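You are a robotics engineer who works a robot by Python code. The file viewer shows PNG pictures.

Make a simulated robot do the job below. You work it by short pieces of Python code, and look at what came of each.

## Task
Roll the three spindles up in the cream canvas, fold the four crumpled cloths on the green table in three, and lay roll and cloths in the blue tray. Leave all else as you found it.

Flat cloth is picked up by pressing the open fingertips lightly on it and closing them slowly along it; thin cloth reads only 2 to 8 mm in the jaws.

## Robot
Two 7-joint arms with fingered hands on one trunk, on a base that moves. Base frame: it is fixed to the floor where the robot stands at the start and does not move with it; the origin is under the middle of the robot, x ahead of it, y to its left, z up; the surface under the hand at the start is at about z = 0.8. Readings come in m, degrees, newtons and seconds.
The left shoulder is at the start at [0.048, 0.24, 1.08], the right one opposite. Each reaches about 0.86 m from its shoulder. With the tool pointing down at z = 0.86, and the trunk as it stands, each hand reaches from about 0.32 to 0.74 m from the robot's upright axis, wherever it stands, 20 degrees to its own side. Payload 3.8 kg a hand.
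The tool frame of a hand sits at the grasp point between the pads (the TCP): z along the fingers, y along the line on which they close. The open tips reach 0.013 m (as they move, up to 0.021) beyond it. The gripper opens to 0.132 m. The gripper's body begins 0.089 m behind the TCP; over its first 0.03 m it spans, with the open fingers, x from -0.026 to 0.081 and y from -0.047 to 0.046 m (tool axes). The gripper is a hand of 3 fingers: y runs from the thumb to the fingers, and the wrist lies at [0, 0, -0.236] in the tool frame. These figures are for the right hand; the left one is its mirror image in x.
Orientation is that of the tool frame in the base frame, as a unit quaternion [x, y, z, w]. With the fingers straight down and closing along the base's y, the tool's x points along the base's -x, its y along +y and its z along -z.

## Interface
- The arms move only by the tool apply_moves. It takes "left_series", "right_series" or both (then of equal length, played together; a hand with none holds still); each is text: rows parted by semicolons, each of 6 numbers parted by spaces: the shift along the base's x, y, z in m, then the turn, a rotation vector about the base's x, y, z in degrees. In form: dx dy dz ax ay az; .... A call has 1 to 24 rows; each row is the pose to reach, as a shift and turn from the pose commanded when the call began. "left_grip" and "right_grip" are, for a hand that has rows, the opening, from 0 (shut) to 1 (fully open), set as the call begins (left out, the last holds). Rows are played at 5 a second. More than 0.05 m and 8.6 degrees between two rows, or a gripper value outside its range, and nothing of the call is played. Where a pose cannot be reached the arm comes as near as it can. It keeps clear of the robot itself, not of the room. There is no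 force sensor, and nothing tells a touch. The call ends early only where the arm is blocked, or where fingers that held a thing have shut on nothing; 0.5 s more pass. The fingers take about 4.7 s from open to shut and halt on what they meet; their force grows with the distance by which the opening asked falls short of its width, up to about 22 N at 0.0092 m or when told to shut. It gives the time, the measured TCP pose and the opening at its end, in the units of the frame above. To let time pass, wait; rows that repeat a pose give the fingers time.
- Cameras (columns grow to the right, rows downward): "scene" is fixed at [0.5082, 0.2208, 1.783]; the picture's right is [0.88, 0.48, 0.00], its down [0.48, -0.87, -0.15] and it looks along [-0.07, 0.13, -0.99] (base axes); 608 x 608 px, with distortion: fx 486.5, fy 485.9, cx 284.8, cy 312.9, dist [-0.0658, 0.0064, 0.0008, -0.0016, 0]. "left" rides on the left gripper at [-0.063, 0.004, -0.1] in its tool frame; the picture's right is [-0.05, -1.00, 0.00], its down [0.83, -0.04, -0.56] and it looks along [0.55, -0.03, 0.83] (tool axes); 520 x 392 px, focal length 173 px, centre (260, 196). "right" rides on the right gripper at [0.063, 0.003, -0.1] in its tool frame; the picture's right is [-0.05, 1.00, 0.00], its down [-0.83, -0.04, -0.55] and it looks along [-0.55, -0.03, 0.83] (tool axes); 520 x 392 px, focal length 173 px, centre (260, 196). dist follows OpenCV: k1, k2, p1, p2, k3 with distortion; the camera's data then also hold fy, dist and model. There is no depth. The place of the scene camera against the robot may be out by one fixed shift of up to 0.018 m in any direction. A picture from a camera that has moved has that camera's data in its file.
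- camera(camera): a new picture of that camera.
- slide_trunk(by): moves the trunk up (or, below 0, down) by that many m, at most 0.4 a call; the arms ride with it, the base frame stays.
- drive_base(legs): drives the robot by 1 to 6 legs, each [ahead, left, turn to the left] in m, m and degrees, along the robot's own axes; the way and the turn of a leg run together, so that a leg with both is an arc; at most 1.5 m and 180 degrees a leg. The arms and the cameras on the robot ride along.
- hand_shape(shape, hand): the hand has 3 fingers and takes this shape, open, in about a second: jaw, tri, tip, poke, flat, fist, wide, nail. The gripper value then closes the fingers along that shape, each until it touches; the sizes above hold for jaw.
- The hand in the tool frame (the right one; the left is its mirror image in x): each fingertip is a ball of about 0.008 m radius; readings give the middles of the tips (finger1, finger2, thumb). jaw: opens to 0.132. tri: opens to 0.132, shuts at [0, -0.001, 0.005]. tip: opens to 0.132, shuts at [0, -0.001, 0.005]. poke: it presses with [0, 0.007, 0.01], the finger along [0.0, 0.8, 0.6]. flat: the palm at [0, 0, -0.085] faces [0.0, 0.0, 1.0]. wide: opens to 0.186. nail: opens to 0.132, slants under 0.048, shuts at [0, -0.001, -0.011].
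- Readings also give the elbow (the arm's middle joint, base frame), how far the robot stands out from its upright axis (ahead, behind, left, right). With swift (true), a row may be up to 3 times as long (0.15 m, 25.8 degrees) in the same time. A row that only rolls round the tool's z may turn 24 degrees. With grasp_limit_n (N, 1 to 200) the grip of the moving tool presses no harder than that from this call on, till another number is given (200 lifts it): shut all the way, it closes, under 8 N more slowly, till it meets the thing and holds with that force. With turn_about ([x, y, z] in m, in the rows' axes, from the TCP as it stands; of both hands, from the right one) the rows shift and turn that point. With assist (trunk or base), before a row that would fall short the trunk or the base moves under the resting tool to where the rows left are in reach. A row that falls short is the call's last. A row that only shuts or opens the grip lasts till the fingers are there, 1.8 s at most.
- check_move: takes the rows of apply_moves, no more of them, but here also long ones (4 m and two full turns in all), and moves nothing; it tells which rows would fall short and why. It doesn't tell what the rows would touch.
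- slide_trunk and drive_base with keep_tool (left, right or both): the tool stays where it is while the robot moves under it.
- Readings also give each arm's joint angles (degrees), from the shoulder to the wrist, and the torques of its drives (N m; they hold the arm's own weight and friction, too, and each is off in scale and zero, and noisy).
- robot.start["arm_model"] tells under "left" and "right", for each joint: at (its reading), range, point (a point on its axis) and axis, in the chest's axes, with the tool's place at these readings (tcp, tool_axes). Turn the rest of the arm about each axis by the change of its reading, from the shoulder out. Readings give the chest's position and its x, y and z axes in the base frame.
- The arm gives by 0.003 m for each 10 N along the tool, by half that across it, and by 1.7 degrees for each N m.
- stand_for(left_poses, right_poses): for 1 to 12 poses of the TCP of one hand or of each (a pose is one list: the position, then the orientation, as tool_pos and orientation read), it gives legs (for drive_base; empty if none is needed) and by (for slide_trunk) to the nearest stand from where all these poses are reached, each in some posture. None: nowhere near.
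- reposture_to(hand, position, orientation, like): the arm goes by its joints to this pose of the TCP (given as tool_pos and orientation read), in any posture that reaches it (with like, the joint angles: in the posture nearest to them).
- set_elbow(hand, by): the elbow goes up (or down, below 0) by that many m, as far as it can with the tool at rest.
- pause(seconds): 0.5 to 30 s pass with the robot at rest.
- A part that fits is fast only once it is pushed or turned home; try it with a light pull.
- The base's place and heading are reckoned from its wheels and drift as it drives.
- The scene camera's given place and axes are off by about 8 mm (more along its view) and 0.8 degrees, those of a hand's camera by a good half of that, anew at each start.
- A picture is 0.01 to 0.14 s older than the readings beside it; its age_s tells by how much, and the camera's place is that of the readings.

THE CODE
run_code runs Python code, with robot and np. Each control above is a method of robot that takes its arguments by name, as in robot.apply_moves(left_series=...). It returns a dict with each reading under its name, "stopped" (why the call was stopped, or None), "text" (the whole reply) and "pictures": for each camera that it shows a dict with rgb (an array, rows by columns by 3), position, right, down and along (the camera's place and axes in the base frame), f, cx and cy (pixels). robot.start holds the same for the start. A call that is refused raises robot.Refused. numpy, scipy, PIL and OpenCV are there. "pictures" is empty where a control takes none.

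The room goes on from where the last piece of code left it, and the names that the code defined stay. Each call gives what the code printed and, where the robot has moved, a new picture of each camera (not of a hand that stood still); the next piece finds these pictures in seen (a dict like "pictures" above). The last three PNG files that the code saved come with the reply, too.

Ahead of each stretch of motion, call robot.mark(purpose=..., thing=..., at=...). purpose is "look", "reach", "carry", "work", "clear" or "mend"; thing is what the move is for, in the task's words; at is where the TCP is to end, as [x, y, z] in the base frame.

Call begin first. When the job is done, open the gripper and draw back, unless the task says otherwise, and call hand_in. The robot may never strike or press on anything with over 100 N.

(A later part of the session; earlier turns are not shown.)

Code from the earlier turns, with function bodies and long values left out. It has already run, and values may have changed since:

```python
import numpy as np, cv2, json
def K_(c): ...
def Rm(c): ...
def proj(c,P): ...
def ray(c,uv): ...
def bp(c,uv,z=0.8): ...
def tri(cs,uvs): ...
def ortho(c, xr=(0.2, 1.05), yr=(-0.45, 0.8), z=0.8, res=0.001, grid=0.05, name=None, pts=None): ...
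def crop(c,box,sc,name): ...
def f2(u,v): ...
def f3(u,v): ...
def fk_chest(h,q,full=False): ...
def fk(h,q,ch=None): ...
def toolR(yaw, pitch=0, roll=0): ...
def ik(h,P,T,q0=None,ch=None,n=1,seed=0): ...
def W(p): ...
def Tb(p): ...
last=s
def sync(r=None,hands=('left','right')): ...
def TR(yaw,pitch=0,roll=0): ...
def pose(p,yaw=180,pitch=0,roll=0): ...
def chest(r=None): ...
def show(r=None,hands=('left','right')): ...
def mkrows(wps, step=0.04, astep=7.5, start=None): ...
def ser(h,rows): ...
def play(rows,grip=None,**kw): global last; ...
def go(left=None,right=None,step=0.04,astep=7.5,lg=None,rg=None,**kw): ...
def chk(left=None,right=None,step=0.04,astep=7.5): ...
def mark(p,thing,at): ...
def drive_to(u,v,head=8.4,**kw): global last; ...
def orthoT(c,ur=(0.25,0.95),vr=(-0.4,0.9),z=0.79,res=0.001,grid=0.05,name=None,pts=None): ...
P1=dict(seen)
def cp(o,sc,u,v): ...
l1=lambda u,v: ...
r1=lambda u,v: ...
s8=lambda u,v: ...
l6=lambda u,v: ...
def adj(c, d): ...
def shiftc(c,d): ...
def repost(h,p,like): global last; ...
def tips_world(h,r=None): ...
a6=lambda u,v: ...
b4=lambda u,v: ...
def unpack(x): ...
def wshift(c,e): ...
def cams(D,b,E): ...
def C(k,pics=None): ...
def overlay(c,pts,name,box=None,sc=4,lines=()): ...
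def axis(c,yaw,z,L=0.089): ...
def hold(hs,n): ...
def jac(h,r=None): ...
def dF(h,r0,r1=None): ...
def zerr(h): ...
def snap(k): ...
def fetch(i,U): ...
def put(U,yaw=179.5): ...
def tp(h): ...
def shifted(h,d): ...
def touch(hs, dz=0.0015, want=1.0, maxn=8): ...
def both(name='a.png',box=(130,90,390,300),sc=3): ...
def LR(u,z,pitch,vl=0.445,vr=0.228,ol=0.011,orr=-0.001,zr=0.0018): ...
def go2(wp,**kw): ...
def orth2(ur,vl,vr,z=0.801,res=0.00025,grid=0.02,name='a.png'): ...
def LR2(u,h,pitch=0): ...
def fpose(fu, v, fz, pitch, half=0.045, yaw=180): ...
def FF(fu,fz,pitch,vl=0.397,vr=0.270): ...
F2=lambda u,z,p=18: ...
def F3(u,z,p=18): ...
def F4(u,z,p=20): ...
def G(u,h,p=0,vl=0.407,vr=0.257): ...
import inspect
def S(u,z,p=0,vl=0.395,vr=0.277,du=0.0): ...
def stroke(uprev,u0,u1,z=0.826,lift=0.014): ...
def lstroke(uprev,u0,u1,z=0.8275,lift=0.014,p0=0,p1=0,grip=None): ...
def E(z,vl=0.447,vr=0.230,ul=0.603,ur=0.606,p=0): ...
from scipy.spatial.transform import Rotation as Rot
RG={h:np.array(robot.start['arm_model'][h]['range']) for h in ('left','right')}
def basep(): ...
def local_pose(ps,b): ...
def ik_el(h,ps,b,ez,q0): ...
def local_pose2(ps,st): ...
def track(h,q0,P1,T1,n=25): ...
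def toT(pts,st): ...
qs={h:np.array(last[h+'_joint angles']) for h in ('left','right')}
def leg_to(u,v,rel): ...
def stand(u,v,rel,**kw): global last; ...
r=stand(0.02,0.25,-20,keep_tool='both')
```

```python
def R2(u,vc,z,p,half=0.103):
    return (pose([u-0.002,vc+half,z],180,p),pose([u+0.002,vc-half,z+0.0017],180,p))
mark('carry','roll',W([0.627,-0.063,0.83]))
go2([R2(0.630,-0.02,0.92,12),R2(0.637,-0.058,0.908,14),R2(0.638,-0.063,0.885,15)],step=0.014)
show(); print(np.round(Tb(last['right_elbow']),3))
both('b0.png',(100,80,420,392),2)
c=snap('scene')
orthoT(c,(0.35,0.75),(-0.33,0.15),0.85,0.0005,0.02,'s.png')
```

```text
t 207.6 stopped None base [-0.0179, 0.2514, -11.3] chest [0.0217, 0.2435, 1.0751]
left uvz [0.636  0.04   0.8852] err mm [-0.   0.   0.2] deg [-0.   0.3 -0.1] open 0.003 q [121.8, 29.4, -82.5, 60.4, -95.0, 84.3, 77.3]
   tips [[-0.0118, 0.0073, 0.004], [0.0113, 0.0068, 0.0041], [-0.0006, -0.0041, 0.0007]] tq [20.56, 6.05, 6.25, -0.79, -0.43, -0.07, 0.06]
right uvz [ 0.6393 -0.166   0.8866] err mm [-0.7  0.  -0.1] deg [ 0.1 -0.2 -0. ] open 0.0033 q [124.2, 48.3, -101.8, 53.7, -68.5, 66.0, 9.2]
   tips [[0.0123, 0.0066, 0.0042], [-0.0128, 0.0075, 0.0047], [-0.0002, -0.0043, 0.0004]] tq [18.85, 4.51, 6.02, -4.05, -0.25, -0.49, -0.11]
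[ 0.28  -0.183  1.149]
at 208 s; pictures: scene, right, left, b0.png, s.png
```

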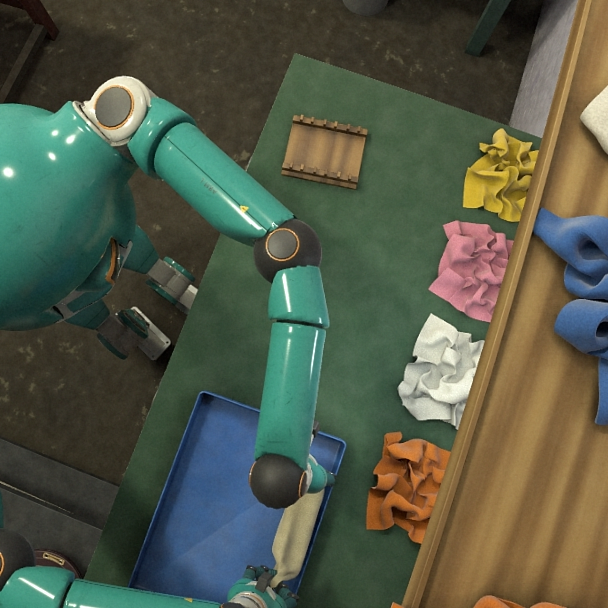

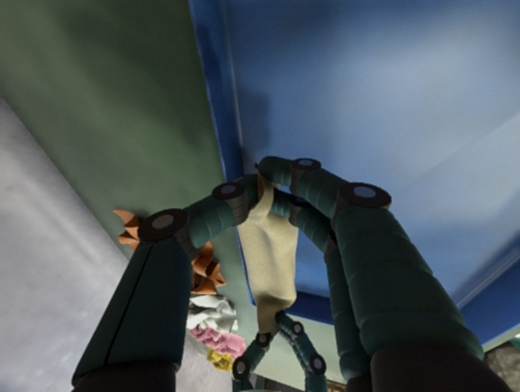

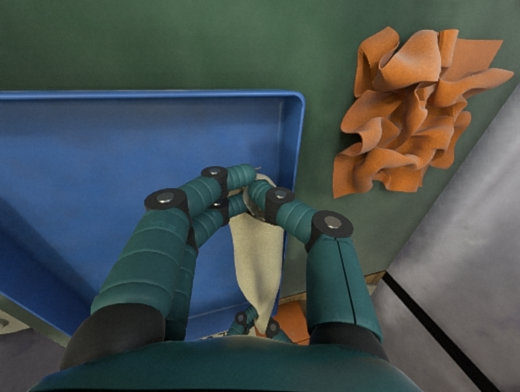

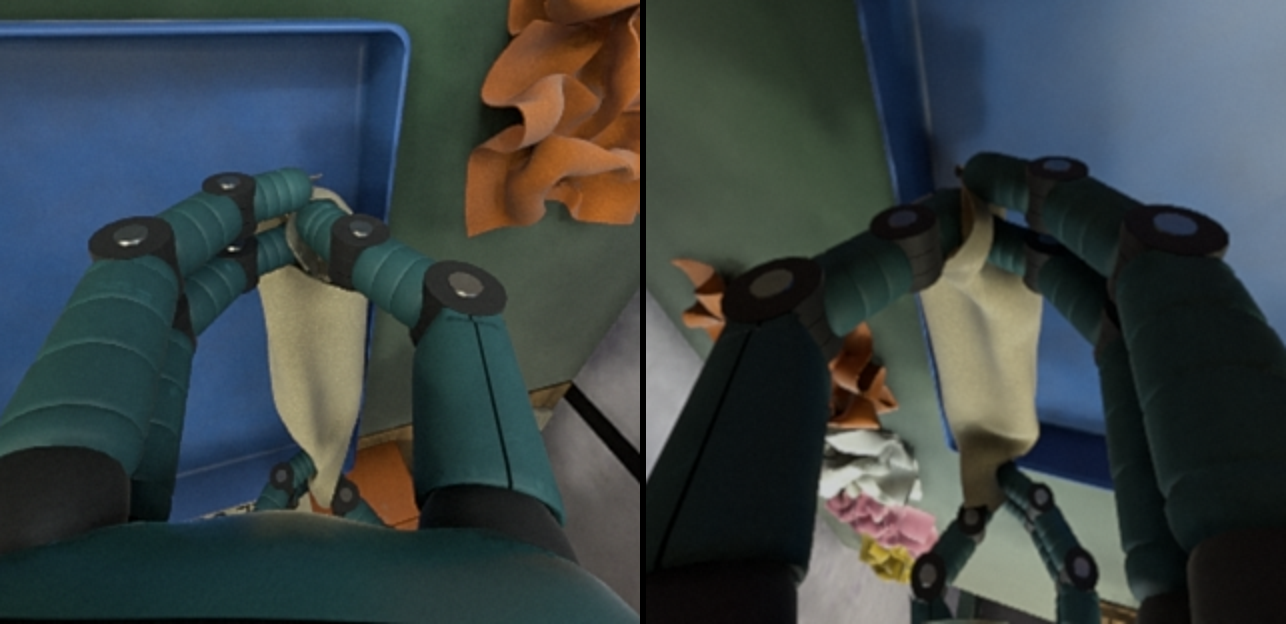

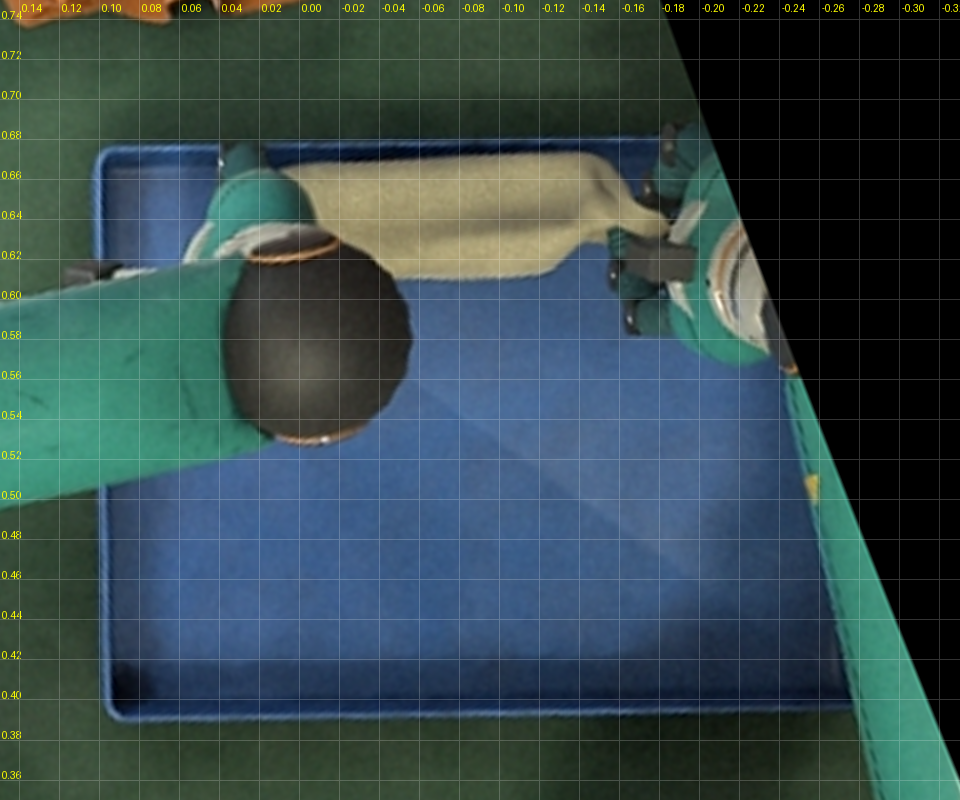

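```python
go2([R2(0.636,-0.063,0.865,15),R2(0.630,-0.063,0.845,14,0.104),R2(0.629,-0.063,0.828,12,0.107)],step=0.008)
show(); print(zerr('left'),zerr('right'))
both('b0.png',(150,110,370,340),4)
c=snap('scene')
orthoT(c,(0.55,0.72),(-0.25,0.15),0.82,0.0004,0.02,'s.png')
```

```text
t 209.6 stopped None base [-0.0179, 0.2514, -11.3] chest [0.0211, 0.2437, 1.075]
left uvz [0.6257 0.0441 0.8293] err mm [-1.3  0.1  1.3] deg [ 0.1 -0.1 -0.2] open 0.003 q [116.9, 28.7, -83.5, 61.3, -95.8, 80.9, 78.3]
   tips [[-0.0118, 0.0073, 0.004], [0.0113, 0.0068, 0.0041], [-0.0006, -0.0041, 0.0007]] tq [17.65, 5.13, 5.06, -0.22, -0.29, -0.13, 0.09]
right uvz [ 0.6308 -0.1692  0.8312] err mm [-0.2  0.8  1.5] deg [ 0.1 -0.4  0.1] open 0.0033 q [119.3, 46.2, -102.1, 51.8, -69.0, 64.2, 8.2]
   tips [[0.0123, 0.0066, 0.0042], [-0.0116, 0.0074, 0.0053], [-0.0002, -0.0043, 0.0004]] tq [16.15, 4.49, 4.96, -3.45, -0.2, -0.37, -0.15]
1.3000000000000789 1.5000000000000568
at 210 s; pictures: scene, right, left, b0.png, s.png
```

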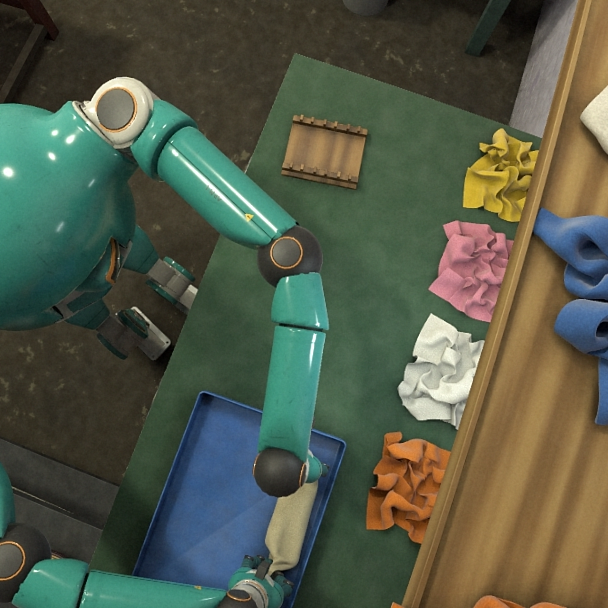

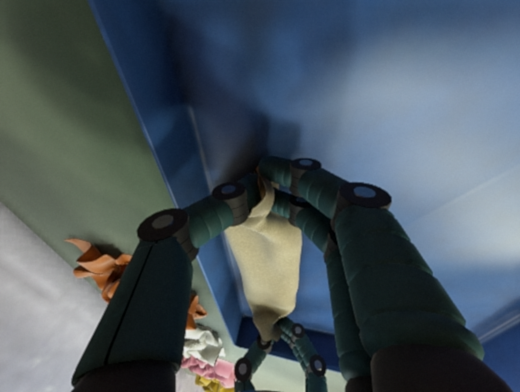

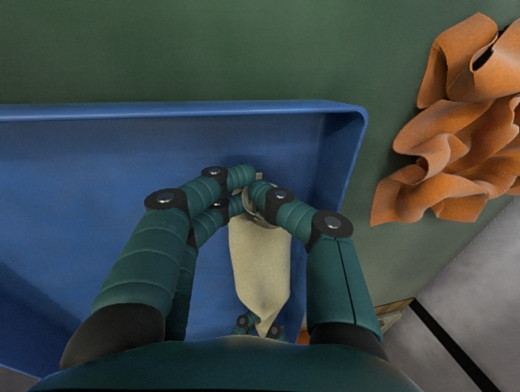

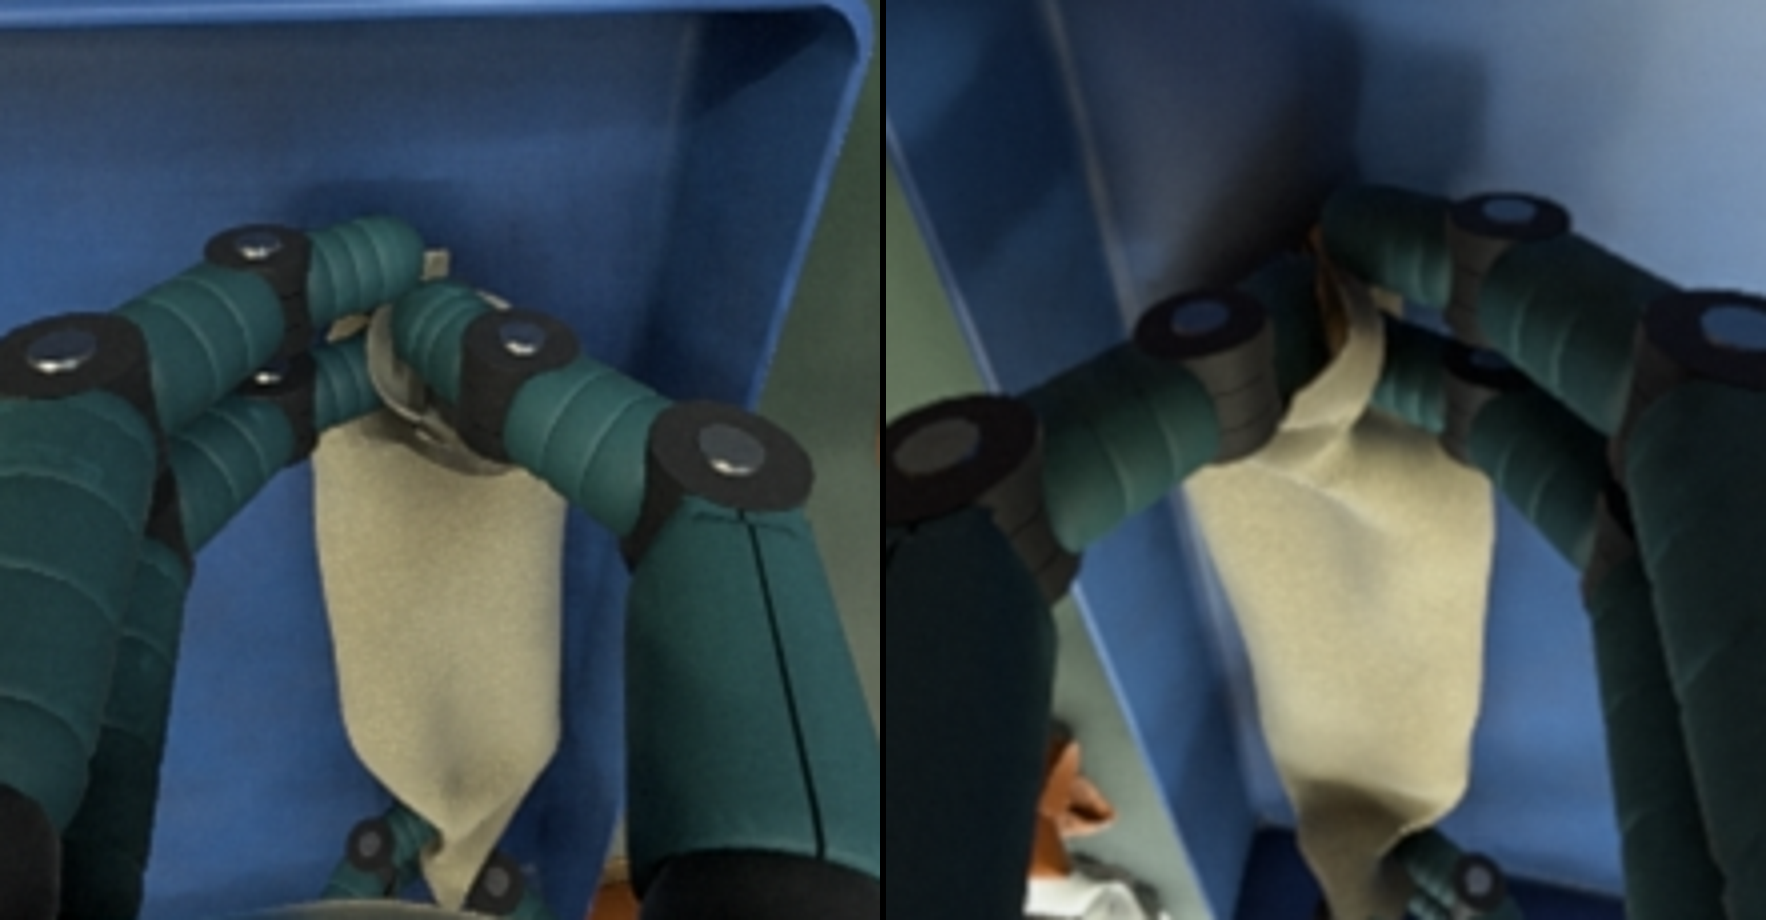

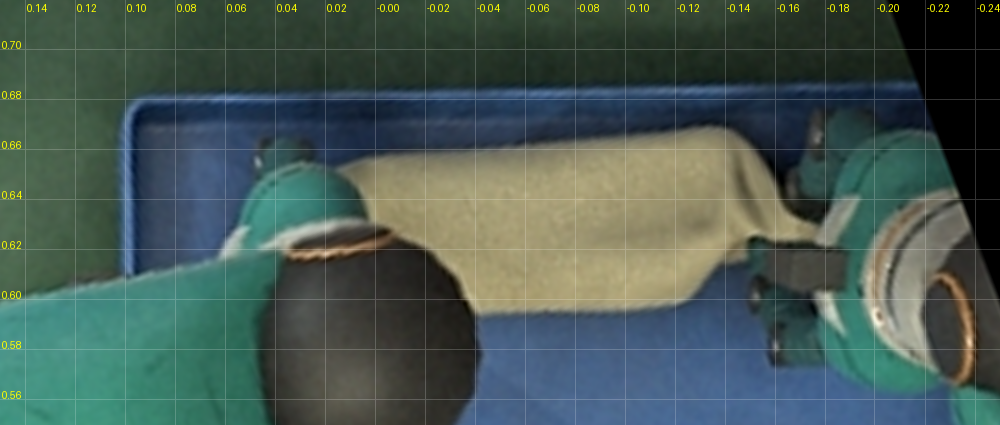

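```python
mark('clear','roll',W([0.61,-0.063,0.93]))
seq=[R2(0.629,-0.063,0.830,12,0.108),R2(0.628,-0.063,0.831,12,0.109),R2(0.627,-0.063,0.832,12,0.111),R2(0.626,-0.063,0.835,12,0.114),R2(0.625,-0.063,0.843,12,0.118),R2(0.624,-0.063,0.857,12,0.121),R2(0.622,-0.060,0.877,12,0.122),R2(0.617,-0.05,0.90,12,0.122),R2(0.61,-0.03,0.925,12,0.122)]
play({'left':[a for a,b in seq],'right':[b for a,b in seq]},{'left':0.22,'right':0.22})
show()
both('b0.png',(130,110,390,392),3)
c=snap('scene')
orthoT(c,(0.55,0.72),(-0.25,0.15),0.82,0.0004,0.02,'s.png')
```

```text
t 211.9 stopped None base [-0.0179, 0.2514, -11.3] chest [0.0212, 0.2438, 1.0757]
left uvz [0.6076 0.0921 0.9249] err mm [-0.4  0.1 -0.1] deg [-0.1 -0.  -0.2] open 0.03 q [122.9, 41.1, -79.5, 77.4, -91.0, 89.2, 82.4]
   tips [[-0.0116, 0.0217, 0.0049], [0.0114, 0.0231, 0.0065], [-0.0001, -0.0235, 0.0042]] tq [17.84, 4.82, 6.26, -0.77, -0.07, 0.07, 0.0]
right uvz [ 0.6109 -0.1525  0.9272] err mm [-1.1 -0.5  0.5] deg [-0.3  0.1 -0. ] open 0.0289 q [129.4, 51.6, -102.4, 60.4, -67.8, 71.9, 13.0]
   tips [[0.0121, 0.0235, 0.0049], [-0.0129, 0.0229, 0.0062], [-0.0003, -0.024, 0.0042]] tq [15.62, 3.09, 5.91, -3.61, -0.11, -0.02, -0.15]
at 212 s; pictures: scene, right, left, b0.png, s.png
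```

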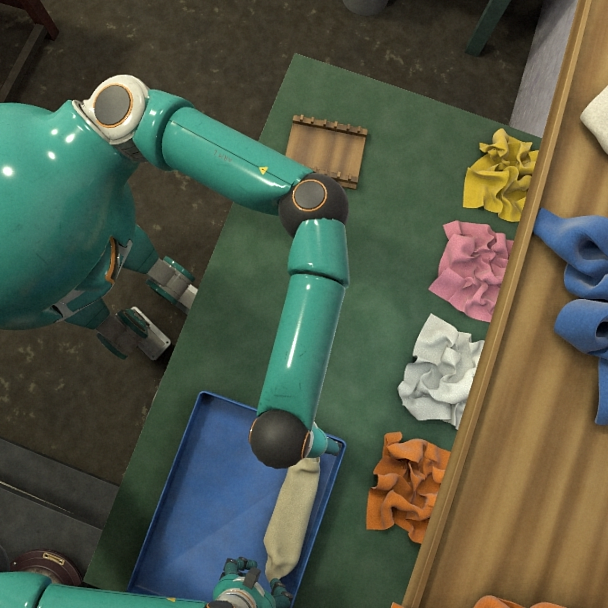

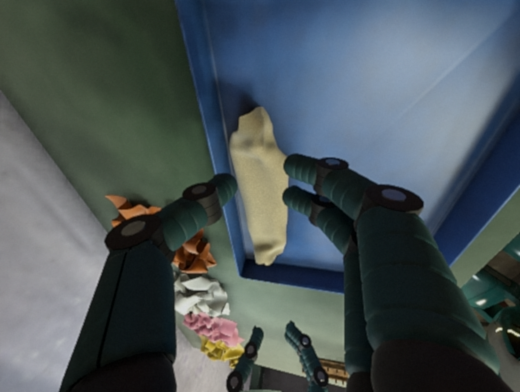

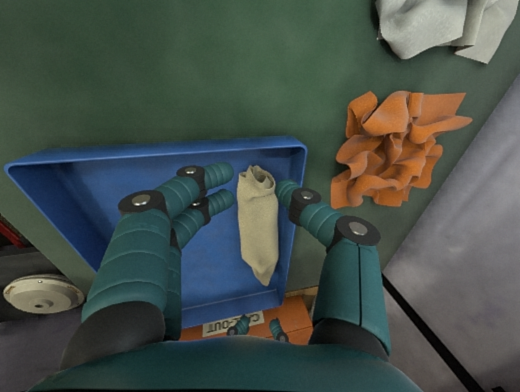

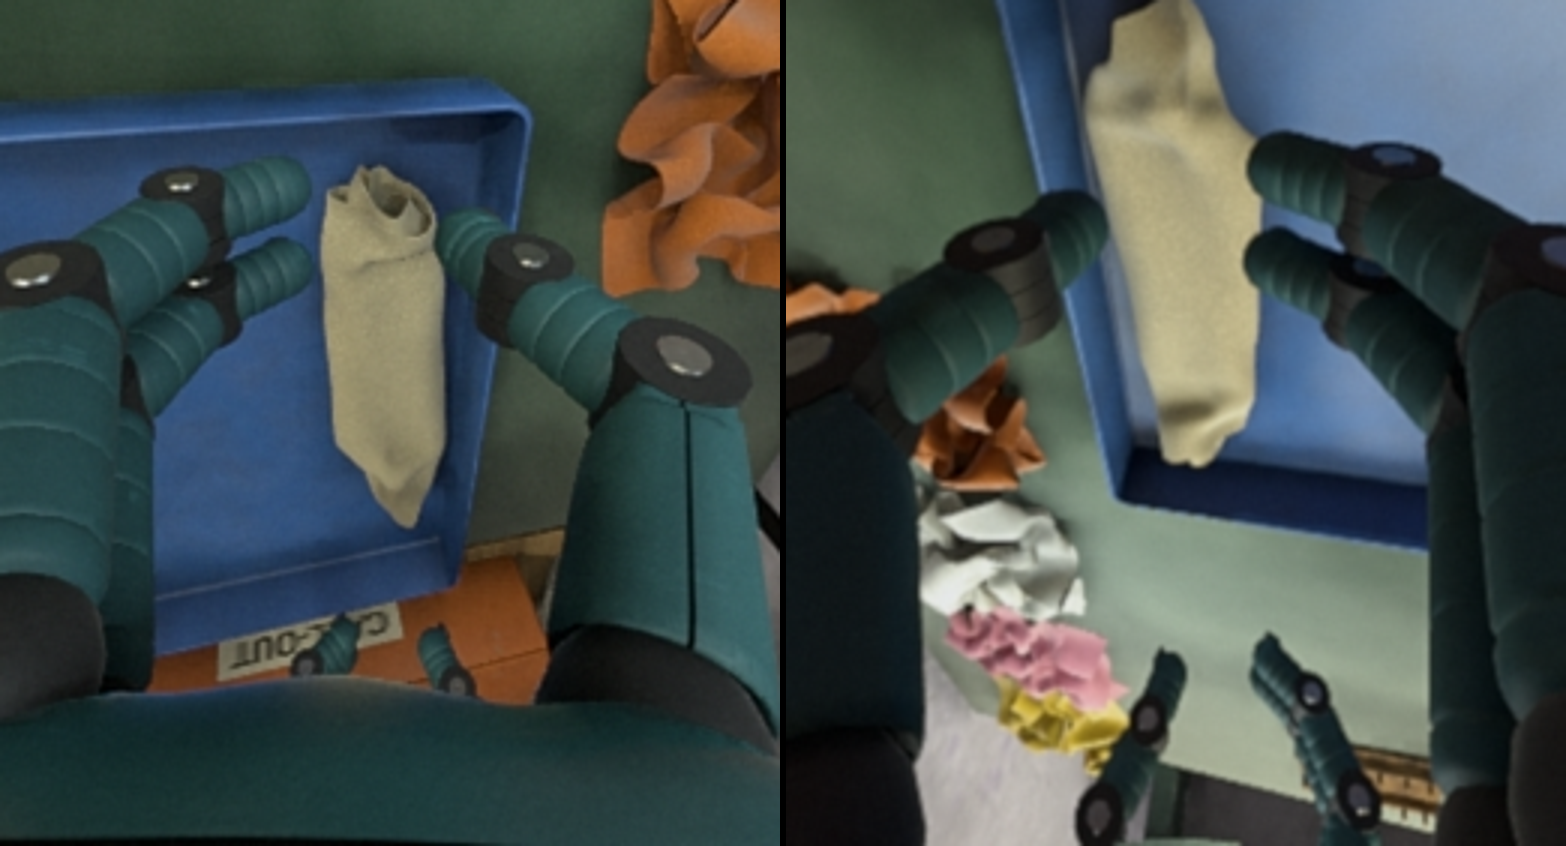

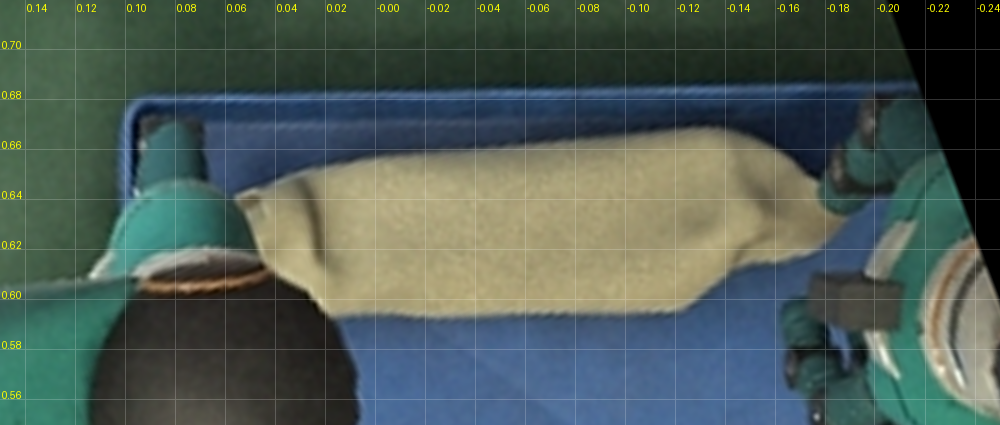

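```python
cl=snap('left'); cs=snap('scene'); PB={'left':cl,'scene':cs,'right':snap('right')}
A=orthoT(cl,(0.70,1.0),(-0.12,0.42),0.805,0.0004,0.02,'o1.png')
B=orthoT(cs,(0.68,0.95),(-0.12,0.87),0.805,0.0006,0.02,'o2.png')
crop(cl,(310,0,500,230),5,'l.png')
```

```text
at 212 s; pictures: o1.png, o2.png, l.png
```

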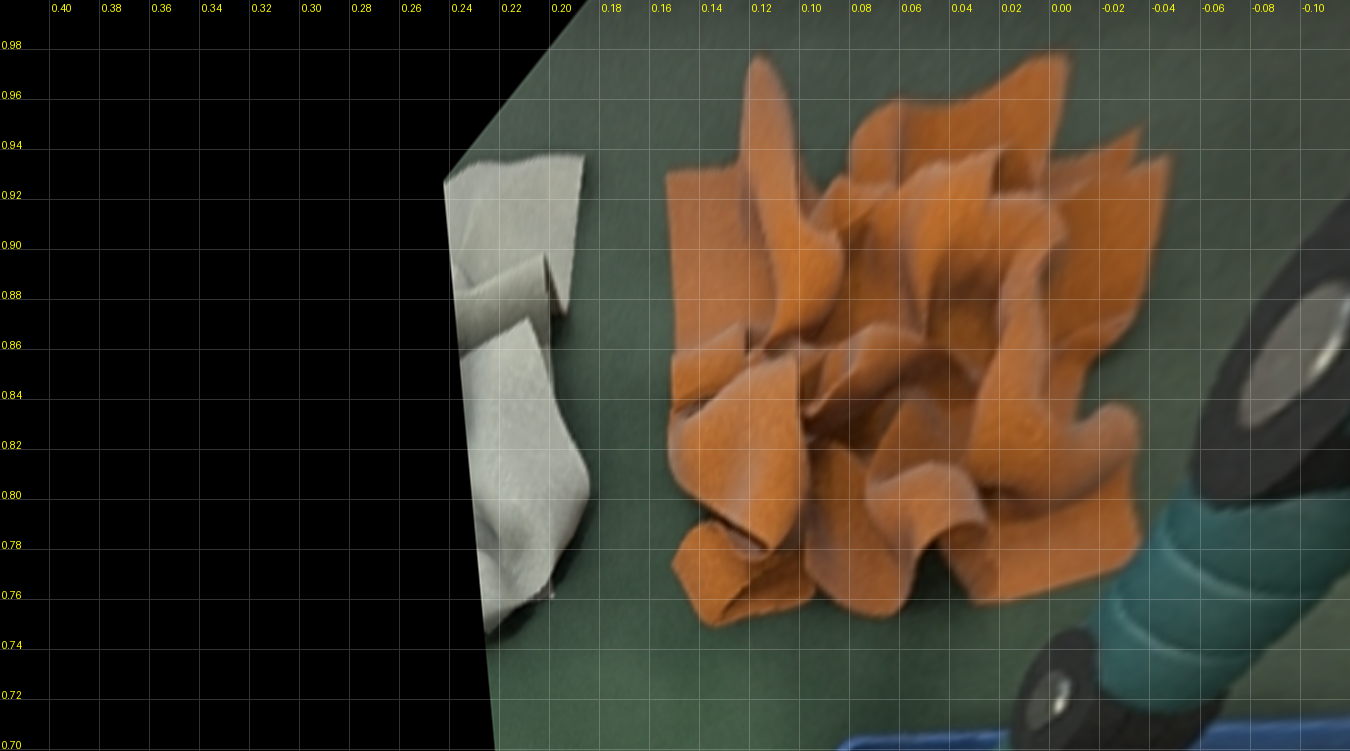

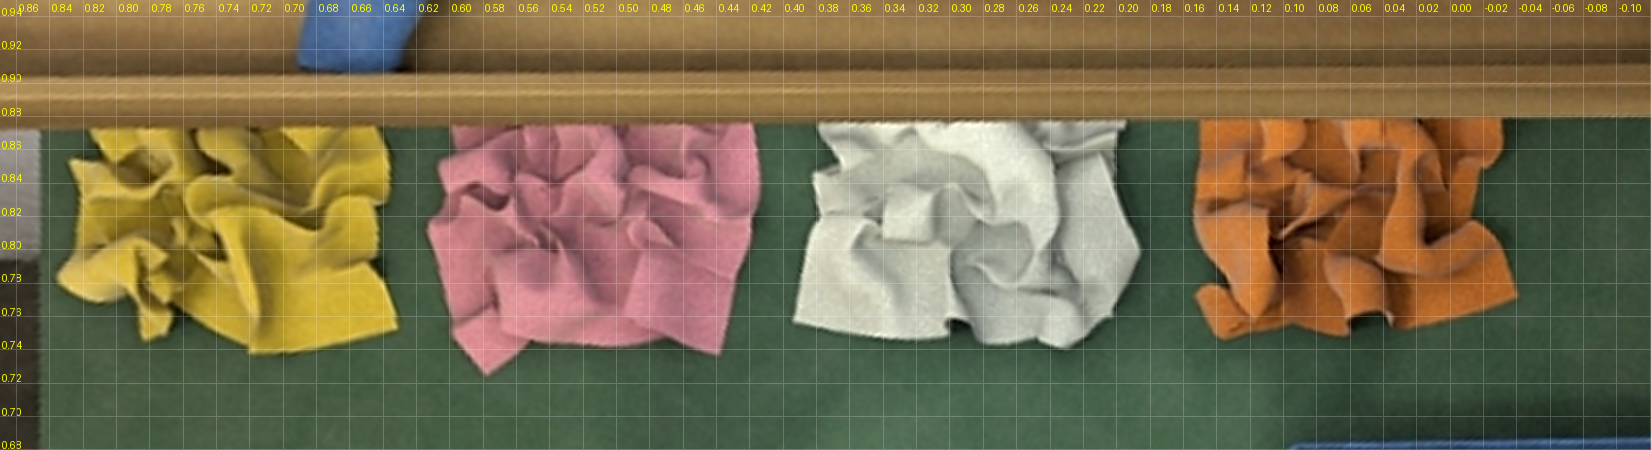

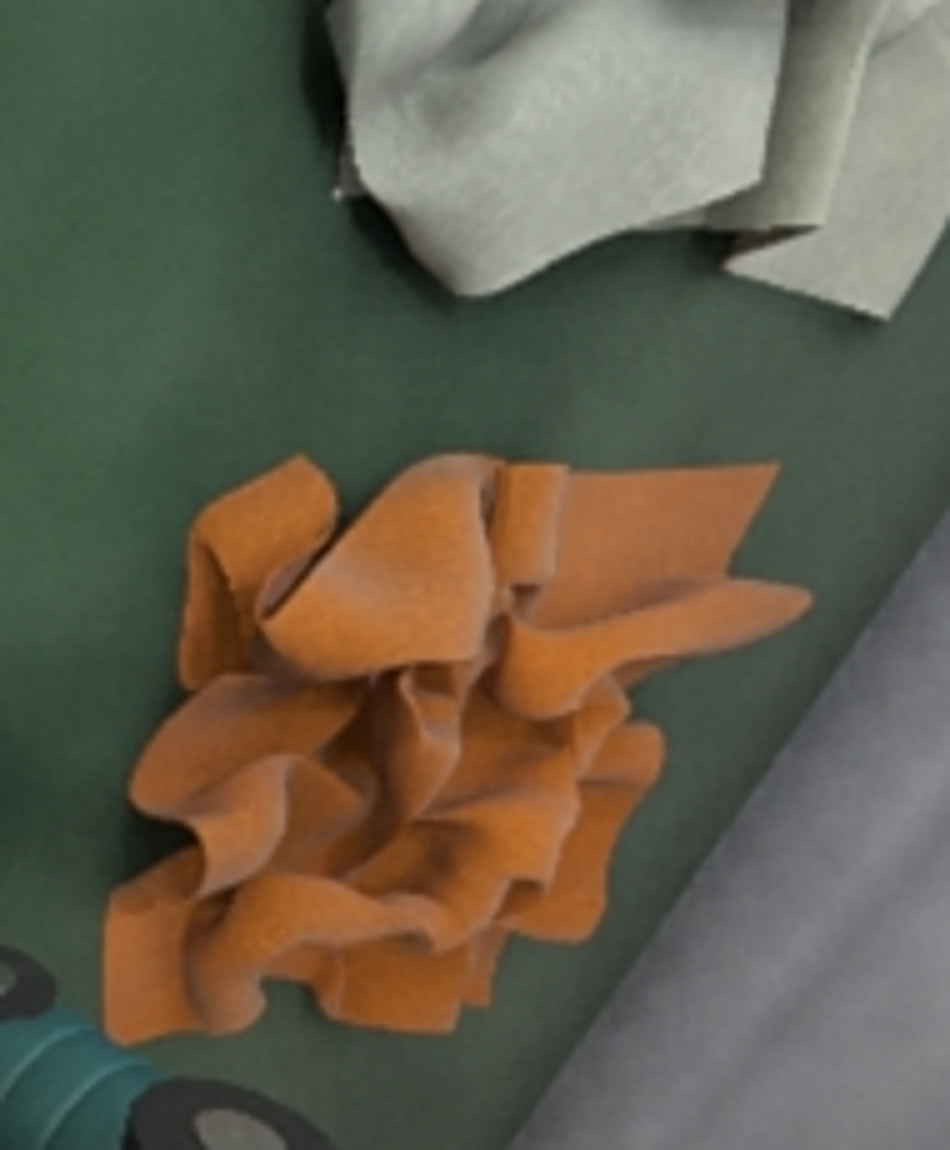

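```python
from scipy.spatial.transform import Rotation as Rot
def q7(ps): return [float(x) for x in ps[0]]+[float(x) for x in Rot.from_matrix(ps[1]).as_quat()]
for nm,L,R in [('pink',[0.75,0.575,0.813],[0.765,0.455,0.814]),('white',[0.78,0.38,0.813],[0.76,0.225,0.814]),('orange',[0.77,0.13,0.813],[0.785,-0.02,0.814]),('yellow',[0.77,0.80,0.813],[0.775,0.655,0.814])]:
    r=robot.stand_for(left_poses=[q7(pose(L))],right_poses=[q7(pose(R))])
    print(nm,{k:v for k,v in r.items() if k not in('pictures','text')})
cs=snap('scene')
for px,zs in [((168,348),(0.03,)),((197,300),(0.03,)),((150,330),(0.35,0.45)),((190,277),(0.35,0.45)),((135,215),(1.0,1.1)),((125,270),(0.9,1.0))]:
    print(px,[np.round(Tb(bp(cs,px,z)),3) for z in zs])
crop(cs,(40,160,260,420),4,'s.png')
crop(P1['right'],(150,0,520,130),4,'p.png')
print(np.round(Tb(bp(cs,(540,208),0.805)),3),np.round(Tb(bp(cs,(600,425),0.805)),3))
```

```text
pink {'stopped': None, 'legs': [[0.075, 0.3, 0.0], [0.0, 0.0, 30.0]], 'by': 0.0}
white {'stopped': None, 'legs': [[0.15, 0.15, 0.0], [0.0, 0.0, 15.0]], 'by': 0.0}
orange {'stopped': None, 'legs': [[0.225, -0.075, 0.0], [0.0, 0.0, 15.0]], 'by': 0.0}
yellow {'stopped': None, 'legs': [[0.075, 0.975, 0.0], [0.0, 0.0, -15.0]], 'by': -0.1}
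(168, 348) [array([[0.094, 0.137, 0.03 ]])]
(197, 300) [array([[0.127, 0.335, 0.03 ]])]
(150, 330) [array([[0.106, 0.171, 0.35 ]]), array([[0.137, 0.17 , 0.45 ]])]
(190, 277) [array([[0.157, 0.36 , 0.35 ]]), array([[0.184, 0.345, 0.45 ]])]
(135, 215) [array([[0.207, 0.332, 1.   ]]), array([[0.251, 0.309, 1.1  ]])]
(125, 270) [array([[0.188, 0.252, 0.9  ]]), array([[0.229, 0.241, 1.   ]])]
[[0.91  0.689 0.805]] [[1.148 0.3   0.805]]
at 212 s; pictures: scene, s.png, p.png
```

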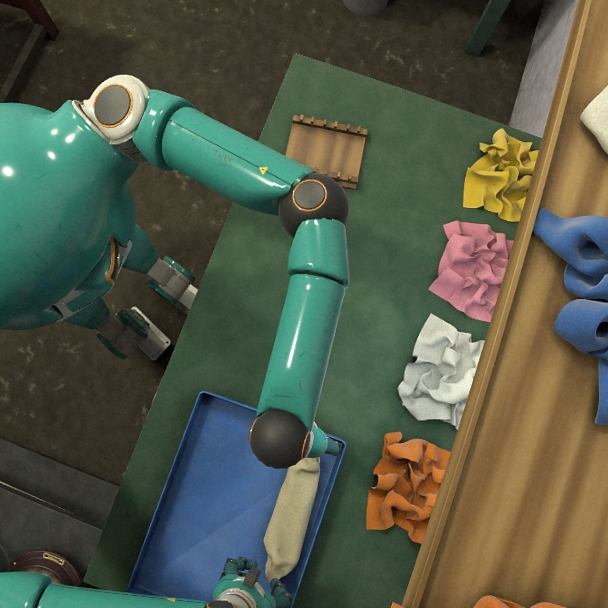

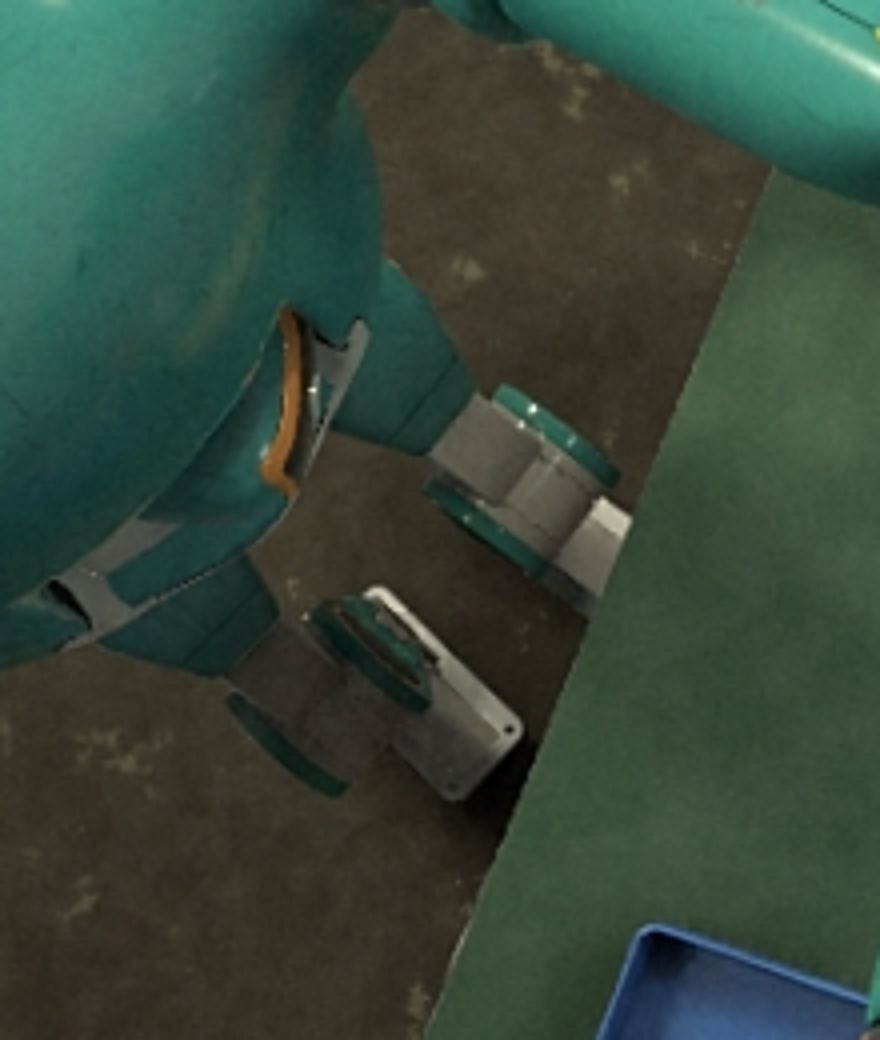

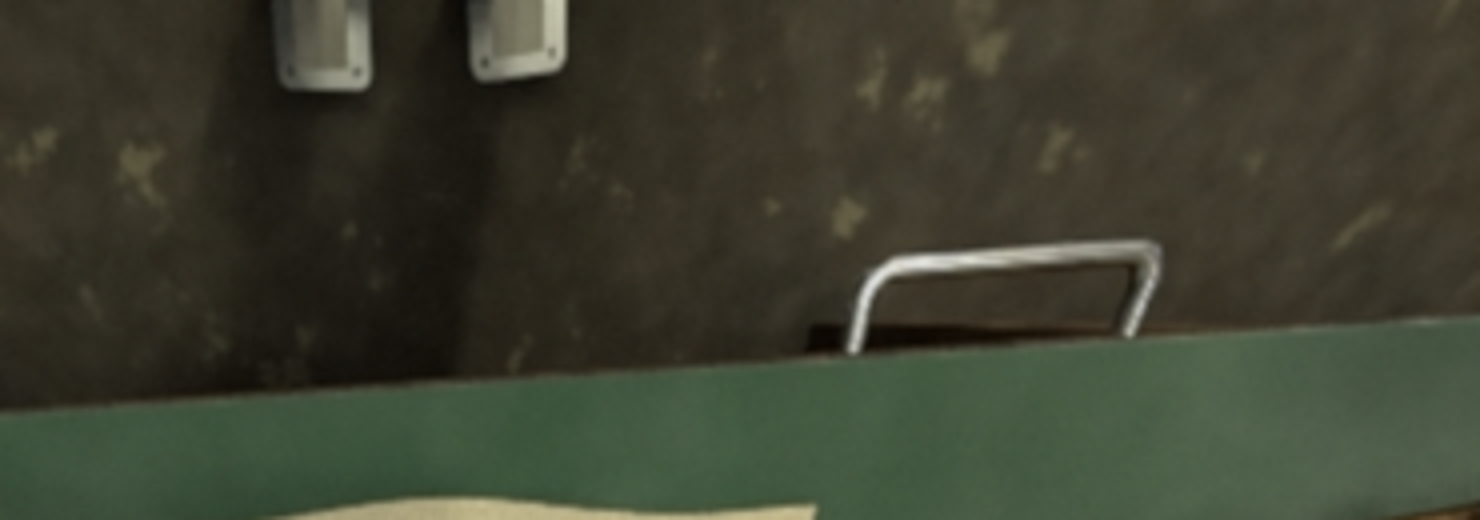

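```python
def cur_stand():
    b,hd=basep(); return (b[0],b[1],hd-8.4)
def pre(ps,st):
    """base-frame pose now that becomes ps once the base stands at st"""
    P,T=local_pose2(ps,st); s=cur_stand()
    R=Rot.from_euler('z',s[2],degrees=True).as_matrix()
    return (np.array(W(R@P+np.array([s[0],s[1],0]))).ravel(), Rot.from_euler('z',8.4,degrees=True).as_matrix()@R@T)
ST=(0.11,0.46,0)
for h,p in (('left',[0.75,0.578,0.813]),('right',[0.765,0.455,0.814]),('left',[0.55,0.48,1.16]),('right',[0.55,0.19,1.16]),('left',[0.47,0.48,0.82]),('right',[0.47,0.19,0.82])):
    q,e,path=track(h,last[h+'_joint angles'],*local_pose2(pose(p),ST),n=12); print(h,p,np.round(q),round(e*1000),np.round(toT(path[-1],ST)[3],2))
mark('reach','pink cloth',W([0.70,0.52,0.90]))
go(left=[pre(pose([0.68,0.585,0.915],180,6),ST)],right=[pre(pose([0.68,0.445,0.915],180,6),ST)],step=0.03,astep=6,lg=0.17,rg=0.17)
show()
r=stand(*ST)
show()
```

```text
left [0.75, 0.578, 0.813] [111.  41. -80.  61. -87.  84.  44.] 0 [0.51 0.76 1.08]
right [0.765, 0.455, 0.814] [ 122.   18. -104.   32.  -62.   79.   37.] 0 [0.51 0.3  1.09]
left [0.55, 0.48, 1.16] [144.  44. -64.  80. -62. 115.  78.] 0 [0.47 0.73 1.26]
right [0.55, 0.19, 1.16] [ 163.   82. -101.   93.  -54.  110.   46.] 0 [0.34 0.01 1.28]
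left [0.47, 0.48, 0.82] [113.  44. -81. 123. -91.  83. 104.] 0 [0.51 0.77 1.09]
right [0.47, 0.19, 0.82] [ 134.   93. -119.  138.  -90.   65.   67.] 0 [ 0.34 -0.05  1.18]
t 213.8 stopped None base [-0.0179, 0.2514, -11.3] chest [0.0204, 0.2437, 1.078]
left uvz [0.5975 0.1774 0.9148] err mm [-0.3  0.6 -0.2] deg [ 0.1 -0.2  0.1] open 0.0218 q [117.7, 56.5, -77.4, 91.3, -85.6, 87.6, 61.0]
   tips [[-0.0125, 0.0189, 0.0044], [0.0111, 0.0194, 0.0049], [0.0003, -0.0199, 0.0042]] tq [15.57, 3.54, 6.36, -1.15, -0.12, -0.09, 0.04]
right uvz [0.55   0.0454 0.915 ] err mm [-0.6  0.4  0. ] deg [-0.2 -0.2 -0.4] open 0.0233 q [139.2, 39.4, -106.8, 80.8, -65.6, 70.3, 63.3]
   tips [[0.0126, 0.0187, 0.0053], [-0.0123, 0.0192, 0.0044], [-0.0004, -0.0202, 0.0036]] tq [14.77, 4.36, 5.52, -4.52, -0.19, -0.02, -0.17]
t 216.4 stopped None base [0.0419, 0.471, 8.6] chest [0.0813, 0.4747, 1.0775]
left uvz [0.68   0.5824 0.9154] err mm [0. 0. 0.] deg [0. 0. 0.] open 0.0218 q [117.8, 56.5, -77.3, 91.3, -85.5, 87.7, 61.1]
   tips [[-0.0125, 0.0189, 0.0044], [0.0111, 0.0194, 0.0049], [0.0003, -0.0199, 0.0042]] tq [16.28, 3.68, 6.28, -0.93, -0.13, 0.04, 0.06]
right uvz [0.6802 0.4426 0.9151] err mm [0. 0. 0.] deg [0. 0. 0.] open 0.0233 q [139.2, 39.5, -106.7, 80.8, -65.5, 70.3, 63.1]
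   tips [[0.0126, 0.0187, 0.0053], [-0.0123, 0.0192, 0.0044], [-0.0004, -0.0202, 0.0036]] tq [14.91, 4.84, 5.66, -3.42, -0.22, -0.06, -0.12]
at 216 s; pictures: scene, right, left
```

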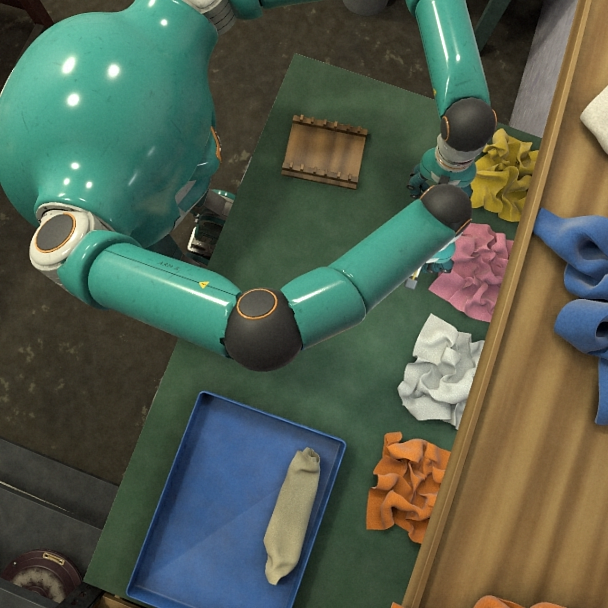

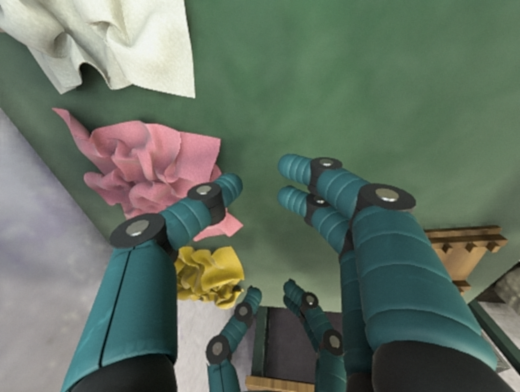

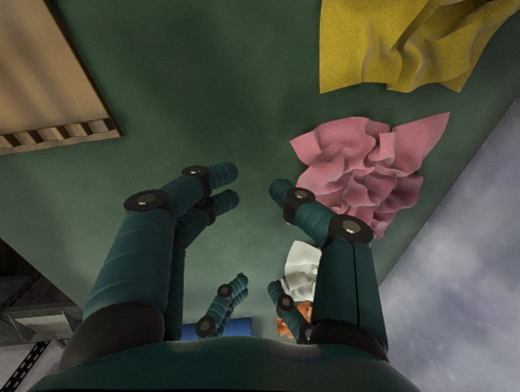

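```python
orth2((0.69,0.85),(0.50,0.66),(0.38,0.54),0.802,0.0002,0.02,'o.png')
cl=snap('left'); crop(cl,(280,90,460,260),6,'l.png')
cr=snap('right'); crop(cr,(40,90,260,260),5,'r.png')
PC={'left':cl,'right':cr}
```

```text
at 216 s; pictures: o.png, l.png, r.png
```

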